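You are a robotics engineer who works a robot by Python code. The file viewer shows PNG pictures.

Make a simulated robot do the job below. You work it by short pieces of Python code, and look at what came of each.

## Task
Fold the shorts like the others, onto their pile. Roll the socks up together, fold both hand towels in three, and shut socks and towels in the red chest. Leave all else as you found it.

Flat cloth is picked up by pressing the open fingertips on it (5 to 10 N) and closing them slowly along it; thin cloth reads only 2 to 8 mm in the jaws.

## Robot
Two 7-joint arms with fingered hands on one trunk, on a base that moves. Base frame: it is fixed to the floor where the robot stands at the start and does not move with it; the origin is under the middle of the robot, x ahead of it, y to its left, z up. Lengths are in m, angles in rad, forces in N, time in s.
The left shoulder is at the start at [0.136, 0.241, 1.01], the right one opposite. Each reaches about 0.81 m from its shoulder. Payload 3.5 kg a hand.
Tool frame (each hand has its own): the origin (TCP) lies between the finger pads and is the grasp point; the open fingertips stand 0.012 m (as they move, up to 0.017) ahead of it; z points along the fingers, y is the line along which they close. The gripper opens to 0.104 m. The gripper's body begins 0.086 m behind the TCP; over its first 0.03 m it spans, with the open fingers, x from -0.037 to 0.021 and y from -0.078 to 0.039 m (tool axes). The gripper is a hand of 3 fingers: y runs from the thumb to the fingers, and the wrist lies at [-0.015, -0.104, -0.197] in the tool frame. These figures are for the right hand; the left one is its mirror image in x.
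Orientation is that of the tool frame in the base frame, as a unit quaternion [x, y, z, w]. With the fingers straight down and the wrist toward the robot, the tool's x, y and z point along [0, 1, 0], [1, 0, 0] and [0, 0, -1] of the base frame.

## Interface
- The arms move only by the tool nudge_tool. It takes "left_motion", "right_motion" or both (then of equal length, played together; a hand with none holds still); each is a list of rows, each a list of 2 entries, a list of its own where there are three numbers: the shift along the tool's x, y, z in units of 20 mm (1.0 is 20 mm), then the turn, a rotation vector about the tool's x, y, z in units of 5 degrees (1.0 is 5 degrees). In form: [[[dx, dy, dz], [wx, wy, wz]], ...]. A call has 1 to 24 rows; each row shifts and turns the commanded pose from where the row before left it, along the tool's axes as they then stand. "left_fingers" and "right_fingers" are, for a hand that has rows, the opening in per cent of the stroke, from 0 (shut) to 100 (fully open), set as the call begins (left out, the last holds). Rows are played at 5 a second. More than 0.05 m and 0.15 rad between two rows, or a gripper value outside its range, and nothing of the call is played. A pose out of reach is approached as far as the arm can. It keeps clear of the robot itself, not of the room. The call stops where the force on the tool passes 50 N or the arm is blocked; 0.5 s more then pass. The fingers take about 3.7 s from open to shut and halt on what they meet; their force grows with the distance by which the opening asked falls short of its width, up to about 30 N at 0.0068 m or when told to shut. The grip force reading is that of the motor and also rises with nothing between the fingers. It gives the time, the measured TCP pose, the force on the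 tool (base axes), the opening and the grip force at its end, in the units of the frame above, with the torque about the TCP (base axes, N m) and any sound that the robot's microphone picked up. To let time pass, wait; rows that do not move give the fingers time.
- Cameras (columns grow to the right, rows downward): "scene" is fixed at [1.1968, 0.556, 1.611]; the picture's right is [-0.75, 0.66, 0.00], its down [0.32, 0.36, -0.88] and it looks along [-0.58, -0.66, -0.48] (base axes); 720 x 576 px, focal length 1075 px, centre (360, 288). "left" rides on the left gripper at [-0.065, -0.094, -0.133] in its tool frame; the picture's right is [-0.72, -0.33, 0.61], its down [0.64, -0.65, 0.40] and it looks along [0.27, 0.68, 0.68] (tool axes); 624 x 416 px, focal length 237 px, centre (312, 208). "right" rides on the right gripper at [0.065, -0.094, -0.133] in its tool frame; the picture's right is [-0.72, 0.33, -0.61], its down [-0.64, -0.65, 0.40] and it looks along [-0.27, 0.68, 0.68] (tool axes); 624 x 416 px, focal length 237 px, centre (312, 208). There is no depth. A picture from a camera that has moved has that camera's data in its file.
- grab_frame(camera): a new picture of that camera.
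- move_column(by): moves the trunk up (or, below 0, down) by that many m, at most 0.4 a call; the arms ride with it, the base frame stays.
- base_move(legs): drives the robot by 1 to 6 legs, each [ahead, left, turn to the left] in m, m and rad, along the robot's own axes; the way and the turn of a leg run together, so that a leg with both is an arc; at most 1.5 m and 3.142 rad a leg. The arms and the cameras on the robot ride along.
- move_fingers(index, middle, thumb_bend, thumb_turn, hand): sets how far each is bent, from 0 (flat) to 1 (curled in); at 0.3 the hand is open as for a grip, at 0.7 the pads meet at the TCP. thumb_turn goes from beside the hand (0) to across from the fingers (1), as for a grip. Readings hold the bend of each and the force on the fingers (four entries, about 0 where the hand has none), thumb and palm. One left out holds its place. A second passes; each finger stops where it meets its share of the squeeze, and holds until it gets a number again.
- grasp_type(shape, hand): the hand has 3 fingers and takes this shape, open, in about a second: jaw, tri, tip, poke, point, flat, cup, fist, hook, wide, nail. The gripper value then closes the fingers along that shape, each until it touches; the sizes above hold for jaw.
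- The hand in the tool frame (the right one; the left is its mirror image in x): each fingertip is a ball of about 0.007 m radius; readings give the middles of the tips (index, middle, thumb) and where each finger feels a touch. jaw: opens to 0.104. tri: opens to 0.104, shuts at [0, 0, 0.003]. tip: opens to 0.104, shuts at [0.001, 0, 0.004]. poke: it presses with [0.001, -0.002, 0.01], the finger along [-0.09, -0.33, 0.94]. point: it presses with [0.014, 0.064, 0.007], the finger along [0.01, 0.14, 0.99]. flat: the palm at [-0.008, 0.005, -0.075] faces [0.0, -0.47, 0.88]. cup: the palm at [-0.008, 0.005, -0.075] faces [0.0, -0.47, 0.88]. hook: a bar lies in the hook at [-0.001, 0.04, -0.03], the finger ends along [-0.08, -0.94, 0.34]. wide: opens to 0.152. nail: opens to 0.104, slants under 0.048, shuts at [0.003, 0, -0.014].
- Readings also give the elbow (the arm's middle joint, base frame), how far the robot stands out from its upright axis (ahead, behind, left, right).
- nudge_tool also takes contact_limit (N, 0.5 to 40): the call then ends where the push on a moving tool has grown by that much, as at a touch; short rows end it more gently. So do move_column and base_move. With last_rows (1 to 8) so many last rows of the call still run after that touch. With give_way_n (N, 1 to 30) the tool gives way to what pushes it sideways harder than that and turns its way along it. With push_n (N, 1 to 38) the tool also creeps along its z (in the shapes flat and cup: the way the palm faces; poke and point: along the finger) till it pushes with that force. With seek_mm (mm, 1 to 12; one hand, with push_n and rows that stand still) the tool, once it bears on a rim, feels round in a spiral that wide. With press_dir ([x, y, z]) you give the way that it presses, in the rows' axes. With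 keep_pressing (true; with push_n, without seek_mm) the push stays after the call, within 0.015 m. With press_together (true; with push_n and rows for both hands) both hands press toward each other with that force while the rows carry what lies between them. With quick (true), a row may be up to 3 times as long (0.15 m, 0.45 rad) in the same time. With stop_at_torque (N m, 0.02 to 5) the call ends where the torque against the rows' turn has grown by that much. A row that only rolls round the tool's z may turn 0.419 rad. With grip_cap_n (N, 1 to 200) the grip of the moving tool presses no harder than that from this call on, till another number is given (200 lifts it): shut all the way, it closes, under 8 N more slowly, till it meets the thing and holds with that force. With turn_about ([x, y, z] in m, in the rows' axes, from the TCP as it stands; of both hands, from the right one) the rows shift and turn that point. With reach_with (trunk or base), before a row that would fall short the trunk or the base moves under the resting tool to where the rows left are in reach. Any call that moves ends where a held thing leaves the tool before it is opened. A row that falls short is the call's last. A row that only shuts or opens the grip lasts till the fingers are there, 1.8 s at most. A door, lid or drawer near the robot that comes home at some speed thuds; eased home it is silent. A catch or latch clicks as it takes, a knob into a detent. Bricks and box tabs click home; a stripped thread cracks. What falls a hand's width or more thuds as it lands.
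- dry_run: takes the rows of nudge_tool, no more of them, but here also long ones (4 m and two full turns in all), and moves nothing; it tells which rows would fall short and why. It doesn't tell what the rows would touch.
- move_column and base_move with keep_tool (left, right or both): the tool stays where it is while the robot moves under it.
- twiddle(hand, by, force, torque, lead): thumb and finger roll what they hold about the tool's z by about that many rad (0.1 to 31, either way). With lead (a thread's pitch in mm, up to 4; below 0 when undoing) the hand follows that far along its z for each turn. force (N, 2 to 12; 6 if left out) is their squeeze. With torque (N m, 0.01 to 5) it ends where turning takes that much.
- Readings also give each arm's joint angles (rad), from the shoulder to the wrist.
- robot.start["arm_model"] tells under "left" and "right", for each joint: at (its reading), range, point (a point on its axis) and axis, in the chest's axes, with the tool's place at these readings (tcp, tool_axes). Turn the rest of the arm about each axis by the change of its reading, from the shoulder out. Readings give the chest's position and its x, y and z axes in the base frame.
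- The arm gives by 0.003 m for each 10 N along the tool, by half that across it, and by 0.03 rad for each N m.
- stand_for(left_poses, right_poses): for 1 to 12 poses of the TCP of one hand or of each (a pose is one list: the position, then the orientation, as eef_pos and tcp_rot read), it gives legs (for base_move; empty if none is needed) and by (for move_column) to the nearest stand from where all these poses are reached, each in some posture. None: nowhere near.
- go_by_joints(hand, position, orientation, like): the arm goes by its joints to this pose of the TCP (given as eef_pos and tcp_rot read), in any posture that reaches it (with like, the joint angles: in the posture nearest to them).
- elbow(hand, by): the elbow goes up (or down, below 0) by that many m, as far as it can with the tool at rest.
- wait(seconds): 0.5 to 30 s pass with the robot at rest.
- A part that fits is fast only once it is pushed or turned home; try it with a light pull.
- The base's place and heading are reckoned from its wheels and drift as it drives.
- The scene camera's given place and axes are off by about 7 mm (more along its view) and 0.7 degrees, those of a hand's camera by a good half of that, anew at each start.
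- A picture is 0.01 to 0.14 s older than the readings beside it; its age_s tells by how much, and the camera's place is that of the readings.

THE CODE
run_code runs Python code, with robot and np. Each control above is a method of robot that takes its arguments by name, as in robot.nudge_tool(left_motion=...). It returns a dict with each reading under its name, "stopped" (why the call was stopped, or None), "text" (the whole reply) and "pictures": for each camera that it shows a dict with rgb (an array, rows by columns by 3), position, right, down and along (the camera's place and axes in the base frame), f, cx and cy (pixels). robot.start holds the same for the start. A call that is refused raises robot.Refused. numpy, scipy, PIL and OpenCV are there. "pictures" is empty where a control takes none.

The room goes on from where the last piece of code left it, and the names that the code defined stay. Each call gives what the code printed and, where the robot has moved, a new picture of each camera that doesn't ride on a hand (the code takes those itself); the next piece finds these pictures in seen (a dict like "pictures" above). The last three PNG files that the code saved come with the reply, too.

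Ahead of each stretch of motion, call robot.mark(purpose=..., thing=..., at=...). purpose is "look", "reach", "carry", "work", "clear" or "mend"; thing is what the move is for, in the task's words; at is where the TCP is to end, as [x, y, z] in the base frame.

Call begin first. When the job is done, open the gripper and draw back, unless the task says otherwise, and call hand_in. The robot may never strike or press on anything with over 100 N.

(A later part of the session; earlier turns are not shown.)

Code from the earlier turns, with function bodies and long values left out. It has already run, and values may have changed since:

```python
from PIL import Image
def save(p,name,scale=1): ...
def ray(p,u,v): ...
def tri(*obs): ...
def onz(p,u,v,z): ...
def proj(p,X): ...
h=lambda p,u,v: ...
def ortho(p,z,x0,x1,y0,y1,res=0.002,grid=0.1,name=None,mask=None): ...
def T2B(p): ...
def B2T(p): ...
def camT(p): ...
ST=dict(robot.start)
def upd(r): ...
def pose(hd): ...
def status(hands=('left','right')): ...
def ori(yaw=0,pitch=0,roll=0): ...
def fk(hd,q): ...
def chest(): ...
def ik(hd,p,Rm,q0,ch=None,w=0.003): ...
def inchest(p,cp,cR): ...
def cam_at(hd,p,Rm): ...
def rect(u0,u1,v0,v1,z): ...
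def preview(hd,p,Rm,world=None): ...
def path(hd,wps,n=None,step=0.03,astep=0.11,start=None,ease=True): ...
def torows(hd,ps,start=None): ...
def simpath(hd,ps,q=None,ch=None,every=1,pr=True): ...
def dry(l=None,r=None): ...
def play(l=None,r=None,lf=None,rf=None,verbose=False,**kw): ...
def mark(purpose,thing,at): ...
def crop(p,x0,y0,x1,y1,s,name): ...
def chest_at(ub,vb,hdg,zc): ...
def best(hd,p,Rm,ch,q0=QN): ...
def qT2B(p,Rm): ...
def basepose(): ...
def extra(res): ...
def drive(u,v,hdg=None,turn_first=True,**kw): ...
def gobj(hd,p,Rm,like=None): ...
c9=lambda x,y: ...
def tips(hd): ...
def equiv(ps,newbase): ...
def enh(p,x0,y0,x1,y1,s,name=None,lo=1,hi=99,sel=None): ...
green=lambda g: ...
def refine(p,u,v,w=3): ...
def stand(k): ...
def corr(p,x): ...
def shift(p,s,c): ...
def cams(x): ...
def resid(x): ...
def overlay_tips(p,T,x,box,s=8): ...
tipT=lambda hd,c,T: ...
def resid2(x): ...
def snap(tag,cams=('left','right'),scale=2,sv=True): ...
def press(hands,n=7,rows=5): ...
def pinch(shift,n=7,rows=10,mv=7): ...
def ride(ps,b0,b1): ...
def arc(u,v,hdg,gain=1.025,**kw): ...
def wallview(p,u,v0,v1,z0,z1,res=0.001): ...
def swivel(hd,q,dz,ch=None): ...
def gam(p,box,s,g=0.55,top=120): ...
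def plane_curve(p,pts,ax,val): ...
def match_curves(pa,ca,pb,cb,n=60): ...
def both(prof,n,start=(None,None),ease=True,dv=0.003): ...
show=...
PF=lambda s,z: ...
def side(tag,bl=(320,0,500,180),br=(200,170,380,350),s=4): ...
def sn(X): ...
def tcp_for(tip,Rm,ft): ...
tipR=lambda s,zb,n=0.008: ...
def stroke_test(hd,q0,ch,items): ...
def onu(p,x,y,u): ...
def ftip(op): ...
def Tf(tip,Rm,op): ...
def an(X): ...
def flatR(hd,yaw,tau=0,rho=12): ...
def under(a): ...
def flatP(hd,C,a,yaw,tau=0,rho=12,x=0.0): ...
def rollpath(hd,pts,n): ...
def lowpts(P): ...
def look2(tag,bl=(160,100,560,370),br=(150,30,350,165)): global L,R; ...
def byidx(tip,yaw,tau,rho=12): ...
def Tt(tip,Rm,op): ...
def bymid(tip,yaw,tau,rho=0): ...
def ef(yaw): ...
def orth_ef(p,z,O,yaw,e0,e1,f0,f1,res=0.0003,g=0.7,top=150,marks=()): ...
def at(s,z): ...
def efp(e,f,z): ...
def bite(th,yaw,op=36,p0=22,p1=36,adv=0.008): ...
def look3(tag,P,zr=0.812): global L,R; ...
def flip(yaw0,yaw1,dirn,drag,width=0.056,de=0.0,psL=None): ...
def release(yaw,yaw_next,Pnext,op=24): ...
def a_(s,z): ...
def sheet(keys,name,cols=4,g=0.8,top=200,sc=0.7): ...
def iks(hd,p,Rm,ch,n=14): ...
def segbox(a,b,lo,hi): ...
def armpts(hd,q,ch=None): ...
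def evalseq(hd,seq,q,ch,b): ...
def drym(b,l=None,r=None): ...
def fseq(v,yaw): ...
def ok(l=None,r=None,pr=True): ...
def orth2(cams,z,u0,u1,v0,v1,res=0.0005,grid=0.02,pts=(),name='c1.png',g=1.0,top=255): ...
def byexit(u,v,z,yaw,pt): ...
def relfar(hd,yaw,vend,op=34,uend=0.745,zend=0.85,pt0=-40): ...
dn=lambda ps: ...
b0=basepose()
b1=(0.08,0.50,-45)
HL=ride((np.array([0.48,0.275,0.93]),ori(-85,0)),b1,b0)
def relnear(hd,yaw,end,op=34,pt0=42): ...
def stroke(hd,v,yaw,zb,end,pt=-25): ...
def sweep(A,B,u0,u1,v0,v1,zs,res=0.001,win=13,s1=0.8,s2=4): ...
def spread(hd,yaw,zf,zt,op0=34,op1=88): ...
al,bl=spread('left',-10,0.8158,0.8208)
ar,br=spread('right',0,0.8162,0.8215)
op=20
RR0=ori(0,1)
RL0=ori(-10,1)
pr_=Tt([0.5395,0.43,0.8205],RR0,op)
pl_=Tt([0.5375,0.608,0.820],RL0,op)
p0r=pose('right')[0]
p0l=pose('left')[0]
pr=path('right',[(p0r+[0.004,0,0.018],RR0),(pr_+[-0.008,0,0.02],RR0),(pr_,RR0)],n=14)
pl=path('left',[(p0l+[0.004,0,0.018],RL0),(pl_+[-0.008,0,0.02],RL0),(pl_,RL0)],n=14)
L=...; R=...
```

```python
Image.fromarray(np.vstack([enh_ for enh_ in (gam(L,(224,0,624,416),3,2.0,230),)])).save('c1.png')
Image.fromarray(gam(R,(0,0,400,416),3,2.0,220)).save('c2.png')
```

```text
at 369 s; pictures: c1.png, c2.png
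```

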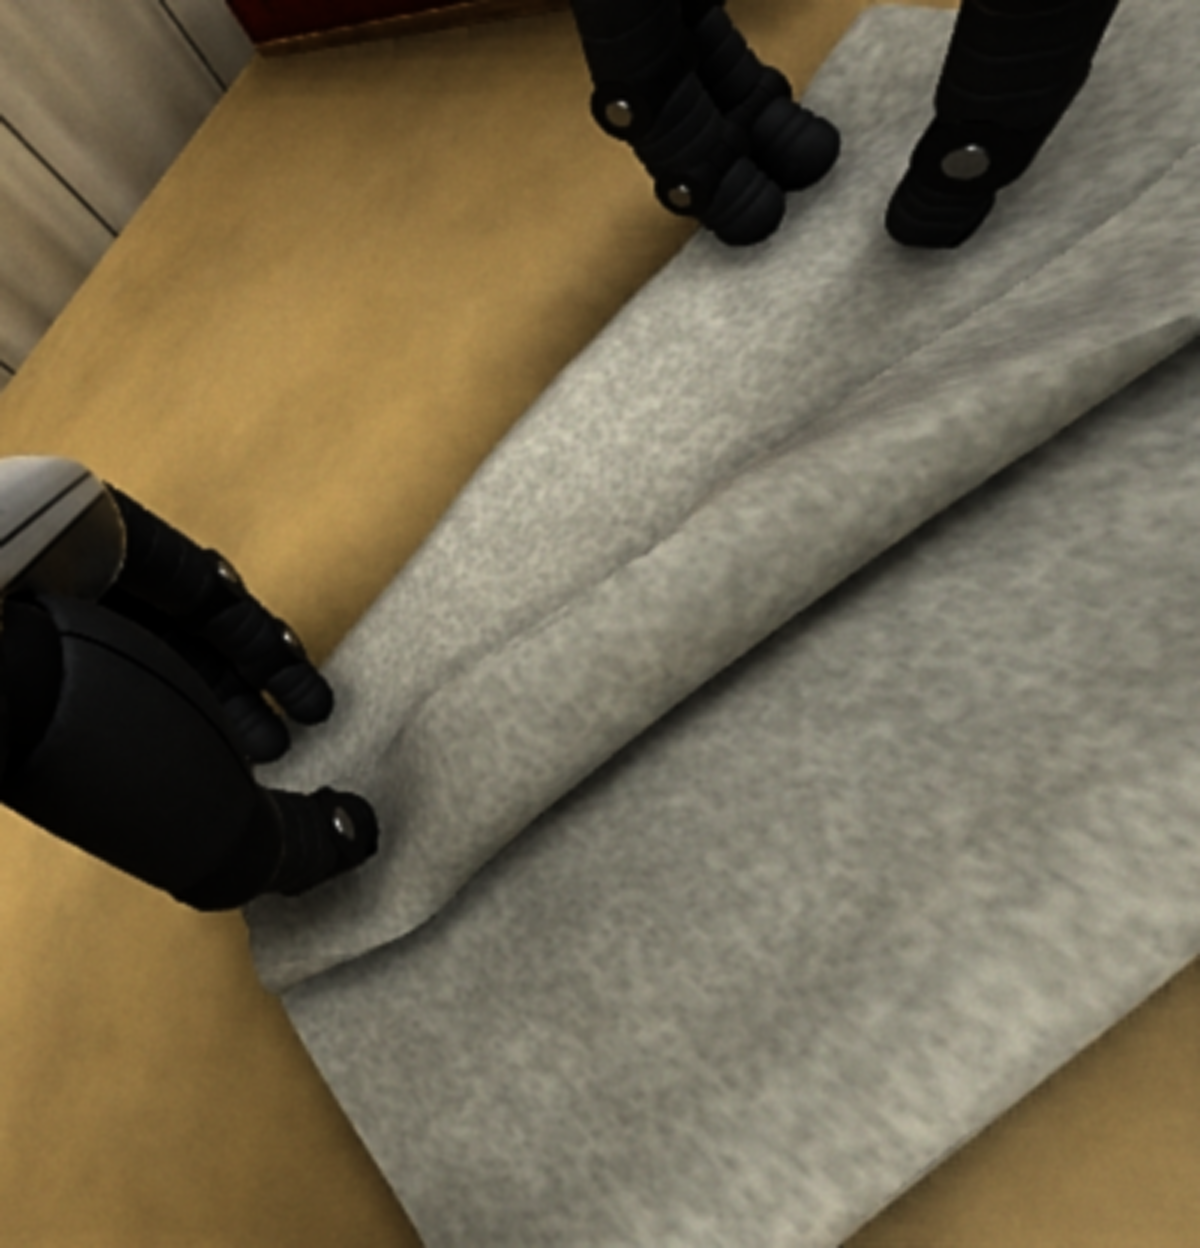

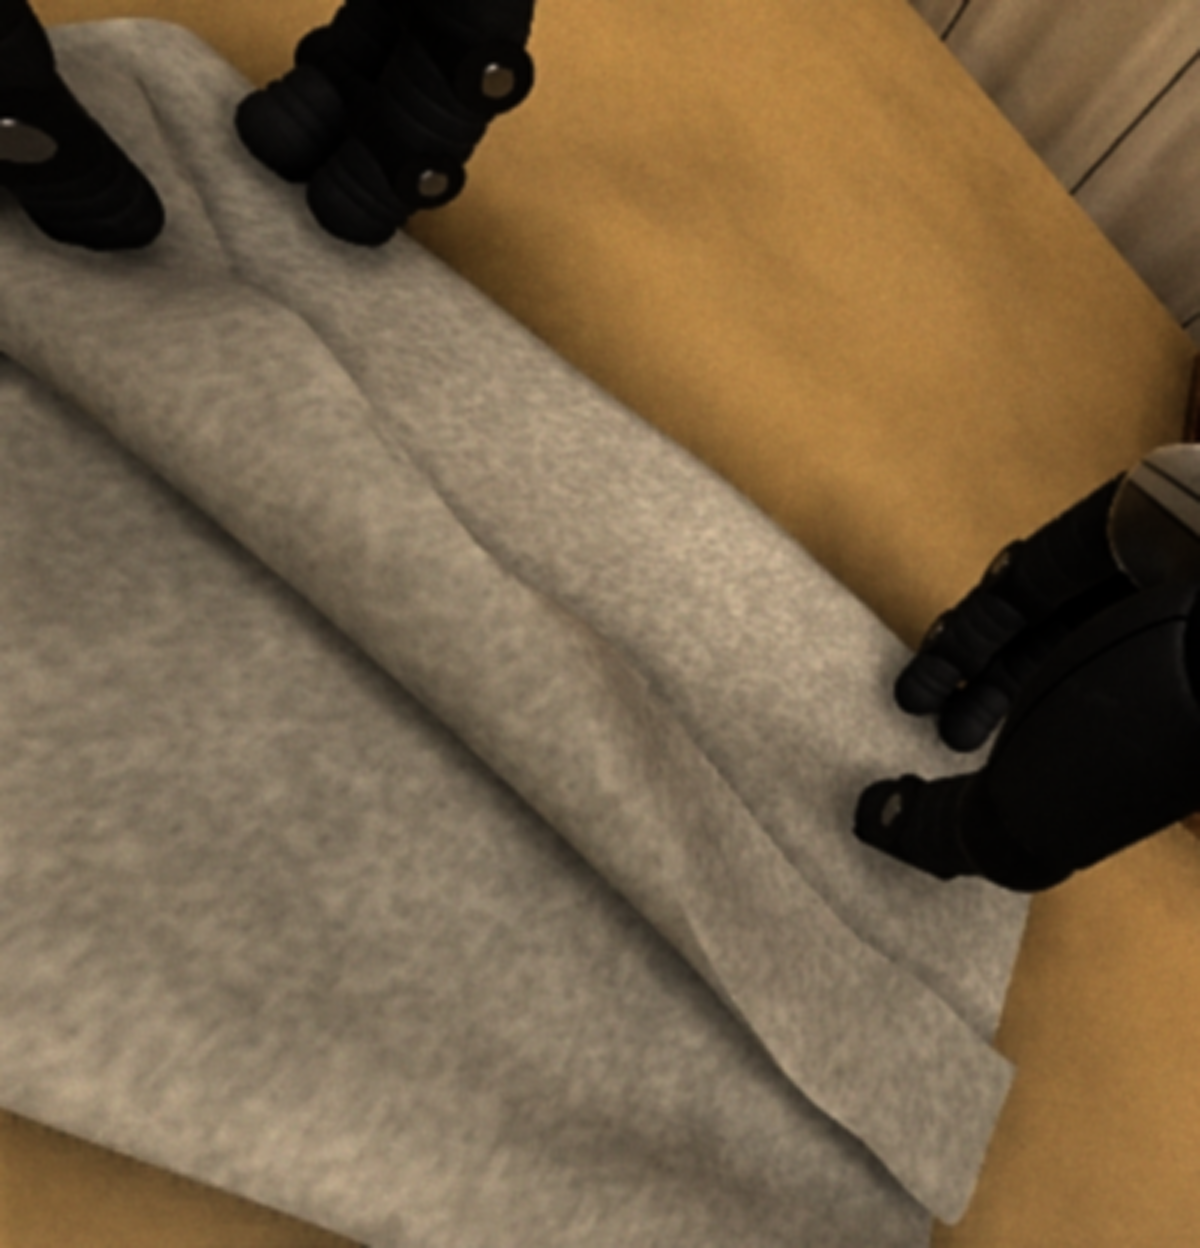

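```python
def spread2(hd,yaw,zf,zts,op0,op1):
    p1,R1=pose(hd);f0=p1+R1@ftip(op0)[0];out=[]
    for k,zt in enumerate(zts):
        op=min(op1,op0+5.4*(k+0.5));d=op/100*0.104+0.014;pt=-np.degrees(np.arcsin((zt-zf-0.0016)/d));Rm=ori(yaw,pt)
        out.append((Tf([f0[0],f0[1],zf],Rm,op),Rm))
    return out
zr=[0.8185,0.818,0.818,0.8195,0.823,0.8265,0.829,0.831,0.832,0.832,0.832,0.831,0.830,0.828,0.827,0.827]
zl=[0.8215,0.821,0.8205,0.820,0.820,0.820,0.820,0.820,0.820,0.820,0.820,0.820,0.820,0.821,0.823,0.825]
br=spread2('right',0,0.8165,zr,20,100);bl=spread2('left',-10,0.8165,zl,20,100)
mark('mend','white hand towel',br[-1][0])
play(bl,br,lf=100,rf=100);status();print(tips('left'),tips('right'))
L,R=snap('s100',sv=False);show(L,R,'c1.png',1.6,235)
orth2((L,R),0.812,0.40,0.64,0.33,0.70,res=0.0006,pts=list(tips('left'))+list(tips('right')),name='c2.png',g=1.6)
```

```text
>> left joints allow a turn about the tool's z of: [3.84, -0.873] | right joints allow a turn about the tool's z of: [0.873, -4.014]
t 372.6 stopped None
left p [0.5143 0.6121 0.8222] y [ 0.98 -0.17 -0.05] z [-0.05  0.02 -1.  ] F [ 1.2 -0.   1.2] gap 0.0921 gf 0.1 elb [0.3  0.89 1.  ] q [ 0.71  0.5  -1.12  1.98  0.26 -1.44  1.01]
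right p [0.5157 0.429  0.824 ] y [ 1.    0.   -0.08] z [-0.08 -0.   -1.  ] F [0.5 0.4 0.2] gap 0.1017 gf 0.0 elb [0.26 0.2  0.95] q [ 0.48  0.36 -0.83  1.99  0.08 -1.58  0.88]
base [0.0784 0.5283] 0.011 chest [0.1197 0.5265 1.2196] out [0.52, 0.24, 0.43, 0.4] travel [-0.314, 0.44]
[[0.5715 0.5959 0.8162]
 [0.5741 0.6126 0.8153]
 [0.4604 0.6201 0.8243]] [[0.5742 0.4354 0.8163]
 [0.5741 0.4181 0.8152]
 [0.4552 0.4284 0.8267]]
at 373 s; pictures: scene, c1.png, c2.png
```

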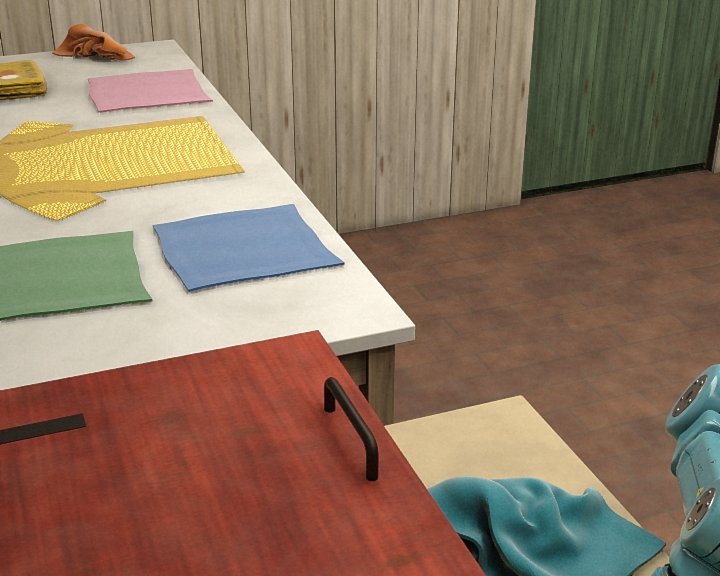

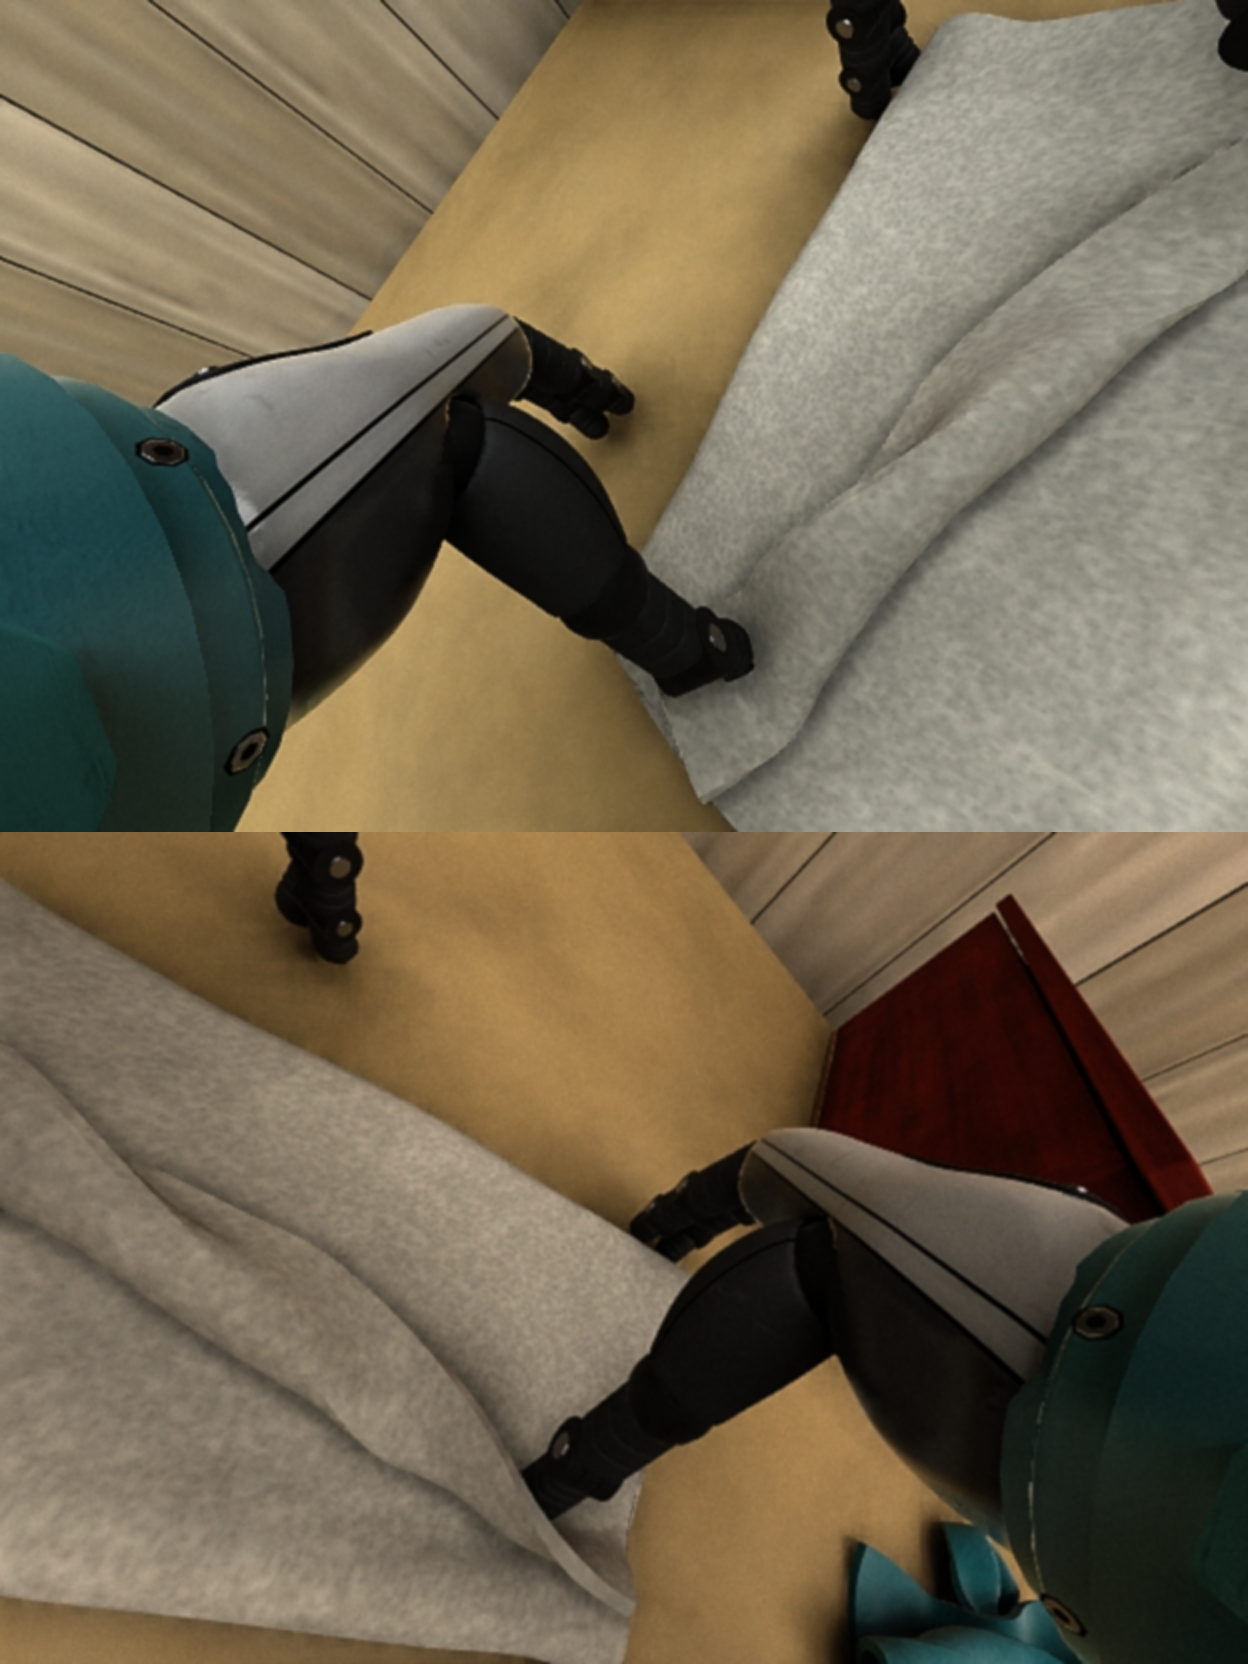

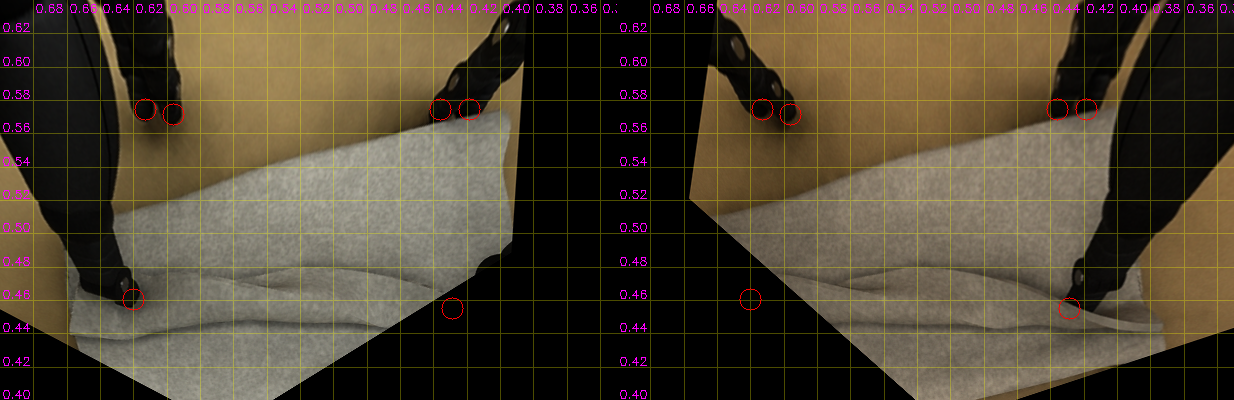

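```python
n=19
# right: fingers hop onto the flap, thumb stays behind the standing rim
pr=[]
for k in range(1,n+1):
    op=max(66,100-5.4*k);d=op/100*0.104+0.014
    zf=np.interp(k,[0,2,6,9],[0.816,0.842,0.842,0.8165]);zt=np.interp(k,[0,5,9],[0.8267,0.824,0.8175]);ut=np.interp(k,[0,9],[0.455,0.449])
    Rm=ori(0,-np.degrees(np.arcsin((zt-zf-0.0016)/d)));pr.append((Tt([ut,0.426,zt],Rm,op),Rm))
RLp=ori(-22,-10,-20)
def low(hd,u,v,zb,Rm,op=0):
    sx=-1 if hd=='left' else 1;g=op/100*0.052
    T=np.array([[0.0045*sx,g+0.004,0.004],[-0.011*sx,g+0.004,0.004],[0,-g-0.010,0.0035]])@Rm.T
    return (np.array([u,v,zb+0.007-T[:,2].min()]),Rm)
p0,R0=pose('left')
pl=path('left',[(p0+[0,0,0.035],R0),(np.array([0.51,0.575,0.885]),ori(-18,-7,-12)),(low('left',0.506,0.525,0.84,RLp)[0],RLp),low('left',0.505,0.523,0.8125,RLp)],n=n)
pl[0]=(p0+[0,0,0.012],R0);pl[1]=(p0+[0,0,0.026],R0)
print([round(x[0][2],3) for x in pl])
plough=[low('left',u,v,z,RLp) for u,v,z in [(0.495,0.522,0.8118),(0.486,0.522,0.814),(0.47,0.524,0.819),(0.442,0.532,0.821),(0.428,0.552,0.82),(0.414,0.582,0.819),(0.40,0.612,0.818),(0.388,0.645,0.819)]]
if ok(pl,pr) and ok([pl[5],pl[-1]]+plough,[pr[-1]]*10):
    mark('mend','white hand towel',pl[-1][0]);play(pl,pr,lf=0,rf=66);status();print(tips('left'),tips('right'))
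    L,R=snap('s101',sv=False);show(L,R,'c1.png',1.4,235)
    orth2((L,R),0.812,0.34,0.64,0.33,0.70,res=0.0006,pts=list(tips('left'))+list(tips('right')),name='c2.png',g=1.6)
```

```text
[np.float64(0.834), np.float64(0.848), np.float64(0.844), np.float64(0.855), np.float64(0.862), np.float64(0.869), np.float64(0.875), np.float64(0.88), np.float64(0.883), np.float64(0.885), np.float64(0.884), np.float64(0.88), np.float64(0.874), np.float64(0.866), np.float64(0.858), np.float64(0.848), np.float64(0.839), np.float64(0.831), np.float64(0.828)]
every row is in reach
every row is in reach
>> left joints allow a turn about the tool's z of: [3.84, -0.698] | right joints allow a turn about the tool's z of: [1.047, -4.538] | stopped in row 7 (right hand): the held thing left the tool; the commanded pose is now the measured one
STOPPED stopped in row 7 (right hand): the held thing left the tool; the commanded pose is now the measured one
t 376.2 stopped stopped in row 7 (right hand): the held thing left the tool; the commanded pose is now the measured one
left p [0.5133 0.6048 0.8722] y [ 0.97 -0.22 -0.08] z [-0.1  -0.05 -0.99] F [-0.1  0.8 -0.8] gap 0.0544 gf 0.0 elb [0.32 0.9  1.01] q [ 0.79  0.53 -1.05  2.06  0.45 -1.49  0.96]
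right p [0.4908 0.4269 0.8333] y [ 0.98 -0.01  0.21] z [ 0.21  0.   -0.98] F [0.4 0.5 0.5] gap 0.0673 gf 0.0 elb [0.21 0.17 0.95] q [ 0.31  0.47 -0.95  2.17 -0.3  -1.44  1.05]
base [0.0784 0.5283] 0.011 chest [0.1201 0.5267 1.2196] out [0.51, 0.24, 0.44, 0.43] travel [-0.314, 0.44]
[[0.5416 0.5911 0.8661]
 [0.5515 0.6068 0.8643]
 [0.4817 0.6127 0.8721]] [[0.5321 0.4331 0.838 ]
 [0.532  0.4159 0.8383]
 [0.4514 0.4273 0.8219]]
at 376 s; pictures: scene, c1.png, c2.png
```

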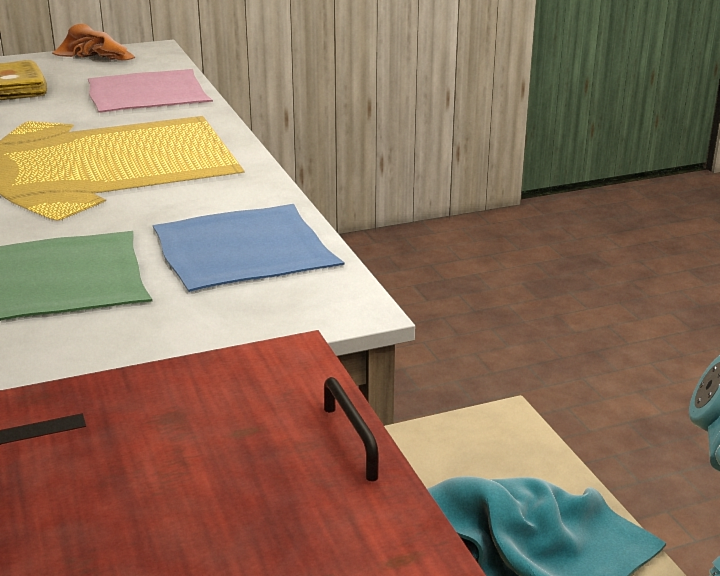

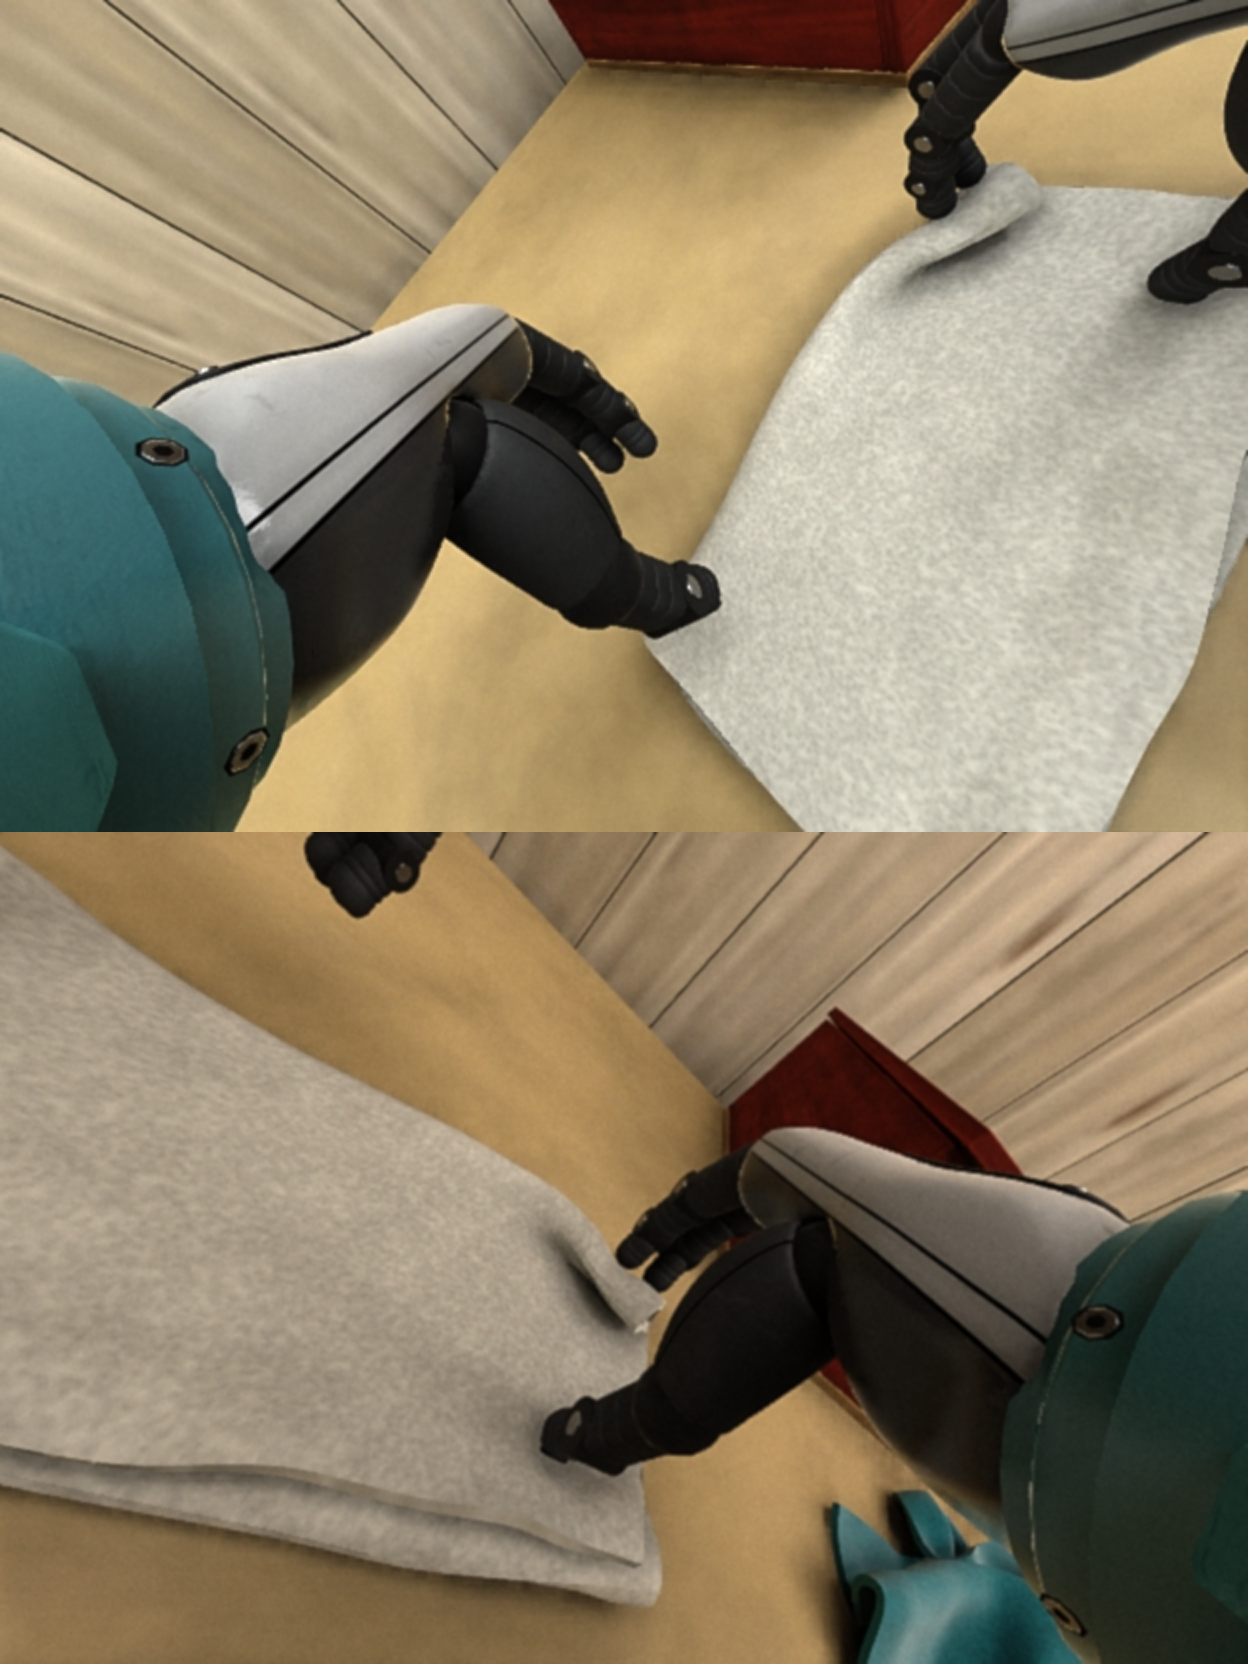

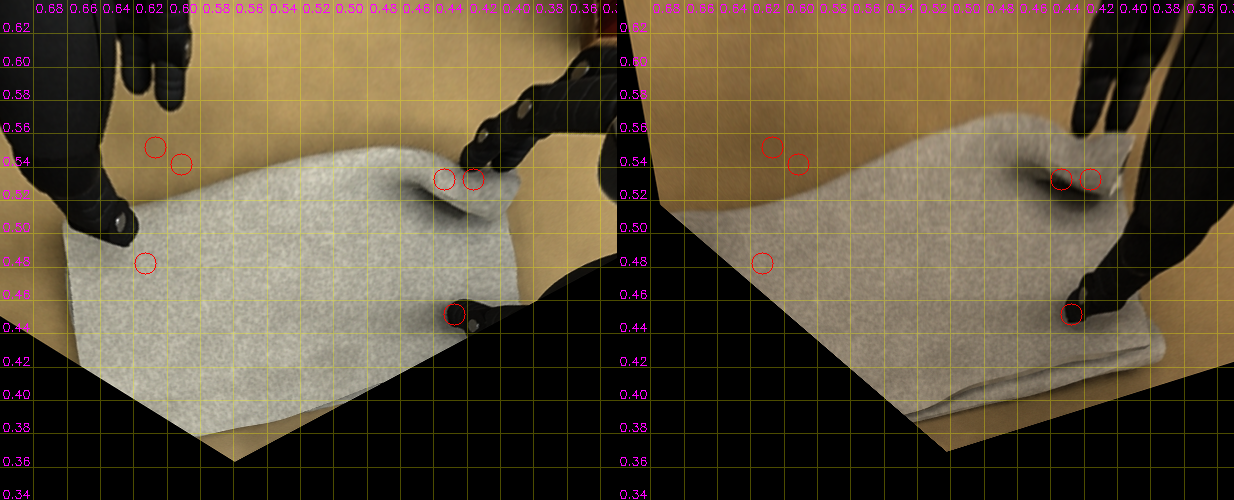

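```python
p0,R0=pose('right')
HR=ride((np.array([0.315,0.17,0.92]),ori(-50,0)),b1,b0)
pr=[(p0+[0.008,0,0.004],R0),(p0+[0.02,0,0.012],R0),(p0+[0.03,0,0.026],R0)]
pr+=path('right',[(p0+[0.025,0.008,0.055],ori(-2,6)),HR],start=pr[-1],n=7)
pl=path('left',[HL],n=10)
if ok(pl,pr):
    mark('clear','white hand towel',HR[0]);play(pl,pr,lf=34,rf=40);status()
    L,R=snap('s102',sv=False);show(L,R,'c1.png',1.2,245)
    orth2((L,R),0.812,0.32,0.64,0.33,0.70,res=0.0006,name='c2.png',g=1.6)
```

```text
every row is in reach
>> left joints allow a turn about the tool's z of: [3.491, -1.047] | right joints allow a turn about the tool's z of: [0.0, -4.538]
t 380.3 stopped None
left p [0.5188 0.6569 0.9306] y [ 0.77 -0.64  0.01] z [ 0.01 -0.   -1.  ] F [-0.  -0.2 -0.4] gap 0.0354 gf 0.0 elb [0.31 0.97 1.07] q [ 0.89  0.81 -0.96  2.16  0.85 -1.24  0.44]
right p [0.4781 0.4653 0.9197] y [ 1.   -0.07  0.  ] z [ 0.  0. -1.] F [ 0.2  0.2 -0.1] gap 0.0408 gf 0.0 elb [0.28 0.25 0.95] q [ 0.55  0.2  -0.88  2.24 -0.07 -1.99  0.93]
base [0.0784 0.5283] 0.011 chest [0.1198 0.5265 1.2193] out [0.5, 0.24, 0.52, 0.35] travel [-0.314, 0.44]
at 380 s; pictures: scene, c1.png, c2.png
```

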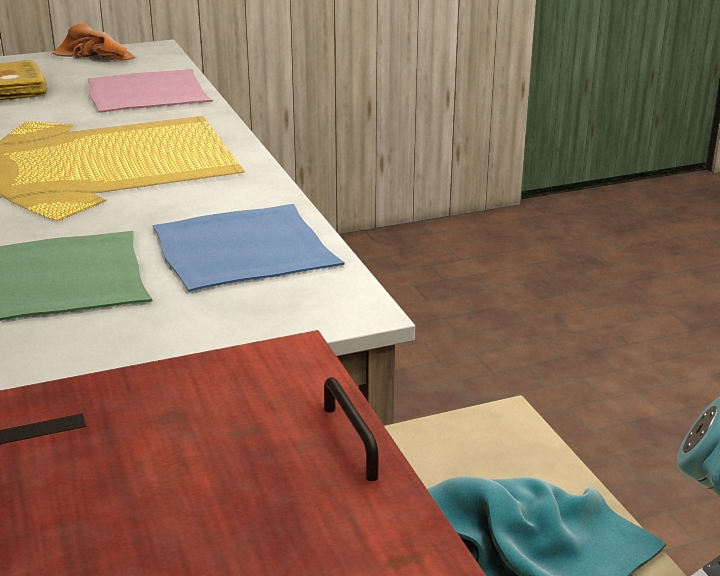

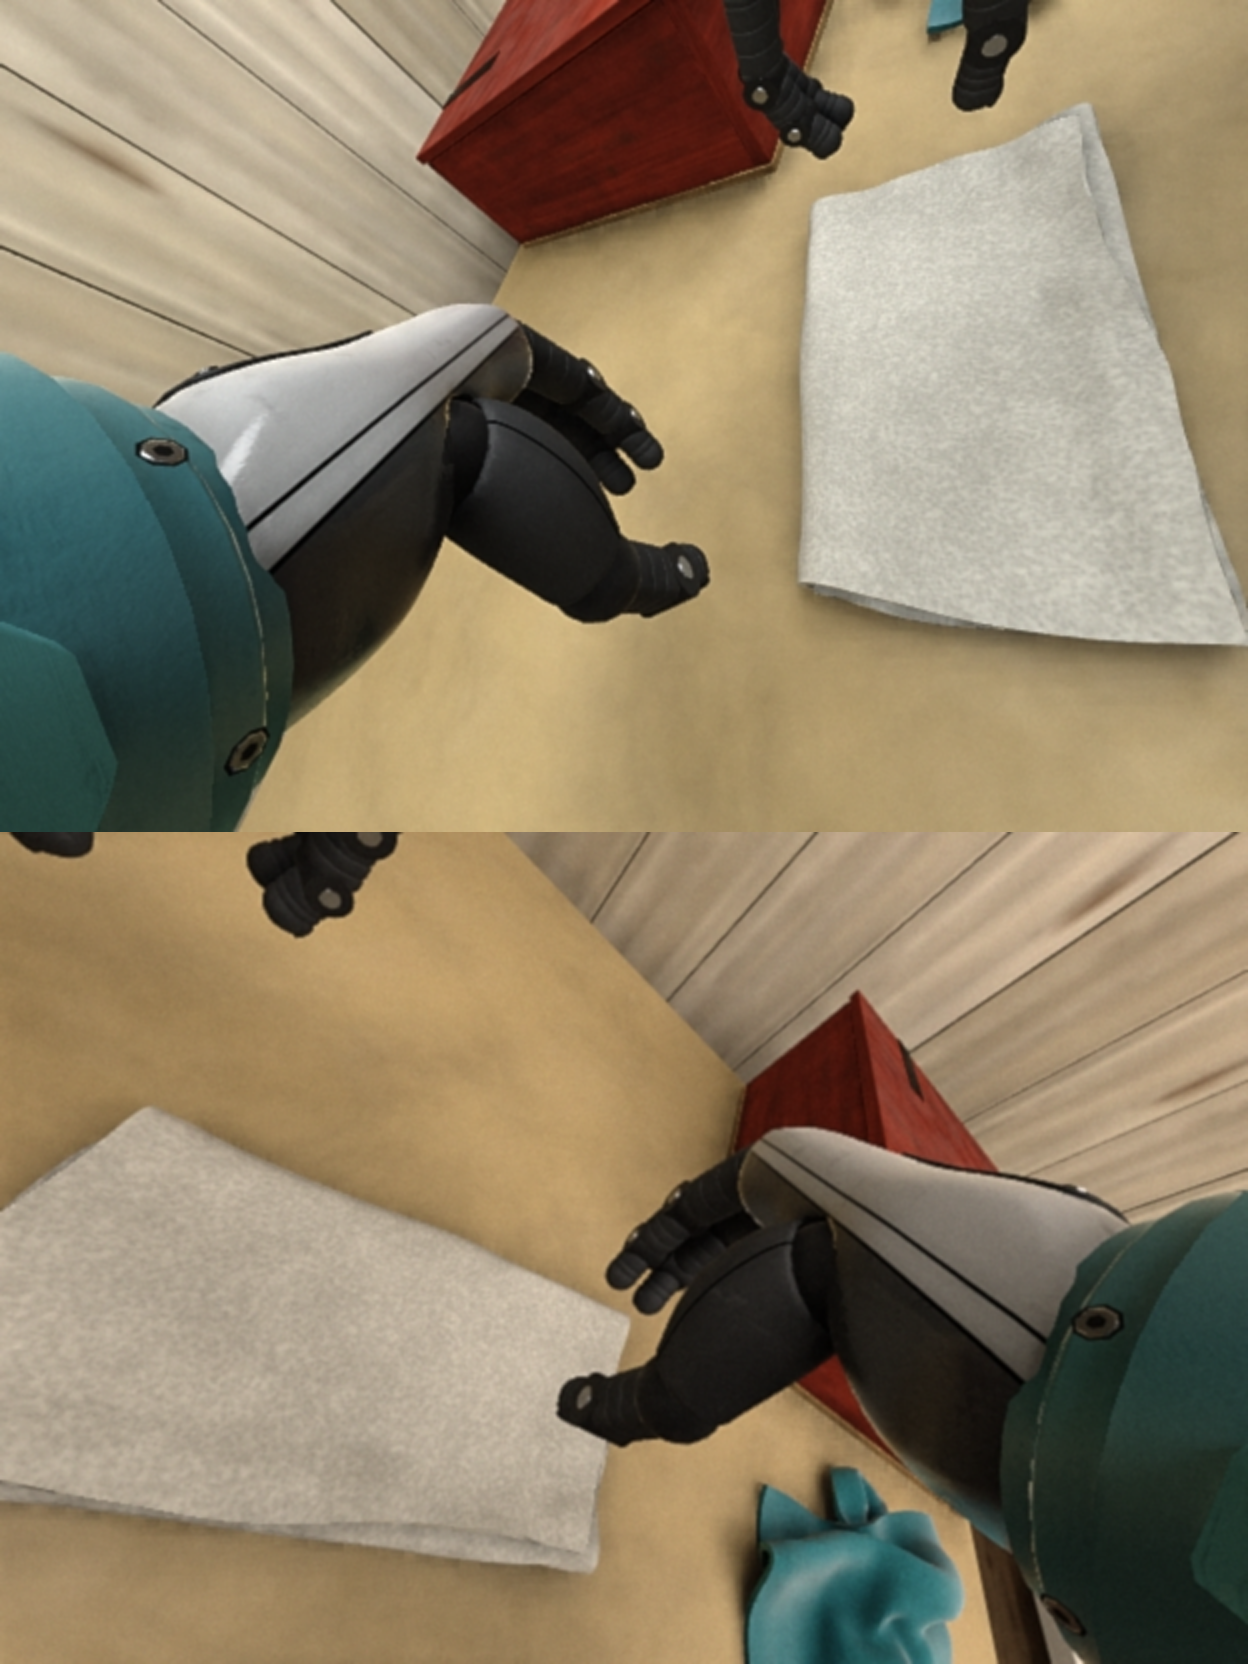

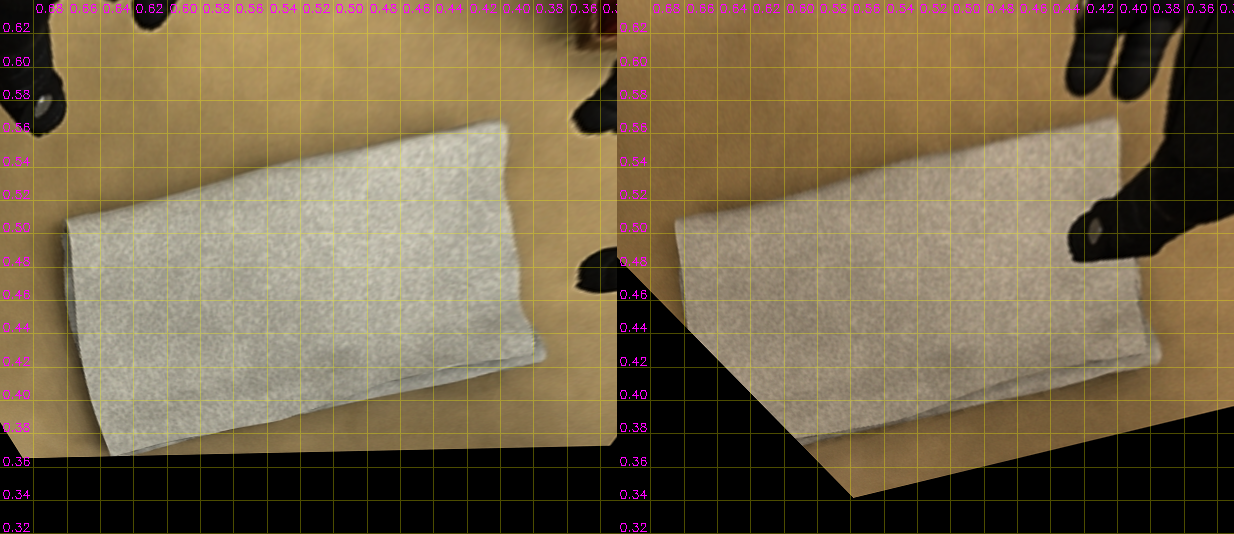

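```python
mark('reach','teal hand towel',[0.33,0.18,0.82])
arc(0.08,0.50,-45);status()
L,R,S=snap('s103',('left','right','scene'),sv=False);show(L,R,'c1.png',0.9,220)
orth2((L,R),0.806,0.26,0.62,0.0,0.36,res=0.0006,name='c2.png',g=0.8,top=200,pts=list(tips('left'))+list(tips('right')))
```

```text
legs [[0.012795223654610171, -0.0269728116481985, -0.7964826967883369]]
t 383.0 stopped None
left p [0.4827 0.276  0.9301] y [ 0.09 -1.    0.  ] z [-0. -0. -1.] F [-0.3 -0.1  0.2] gap 0.0354 gf 0.1 elb [0.55 0.65 1.07] q [ 0.89  0.8  -0.96  2.16  0.85 -1.24  0.44]
right p [0.3186 0.1699 0.9196] y [ 0.65 -0.76  0.  ] z [ 0. -0. -1.] F [0.2 0.4 0. ] gap 0.0408 gf 0.2 elb [0.03 0.15 0.95] q [ 0.55  0.2  -0.88  2.24 -0.07 -1.99  0.93]
base [0.0817 0.4954] -0.782 chest [0.1093 0.4675 1.2193] out [0.5, 0.24, 0.51, 0.35] travel [-0.313, 0.441]
at 383 s; pictures: scene, c1.png, c2.png
```

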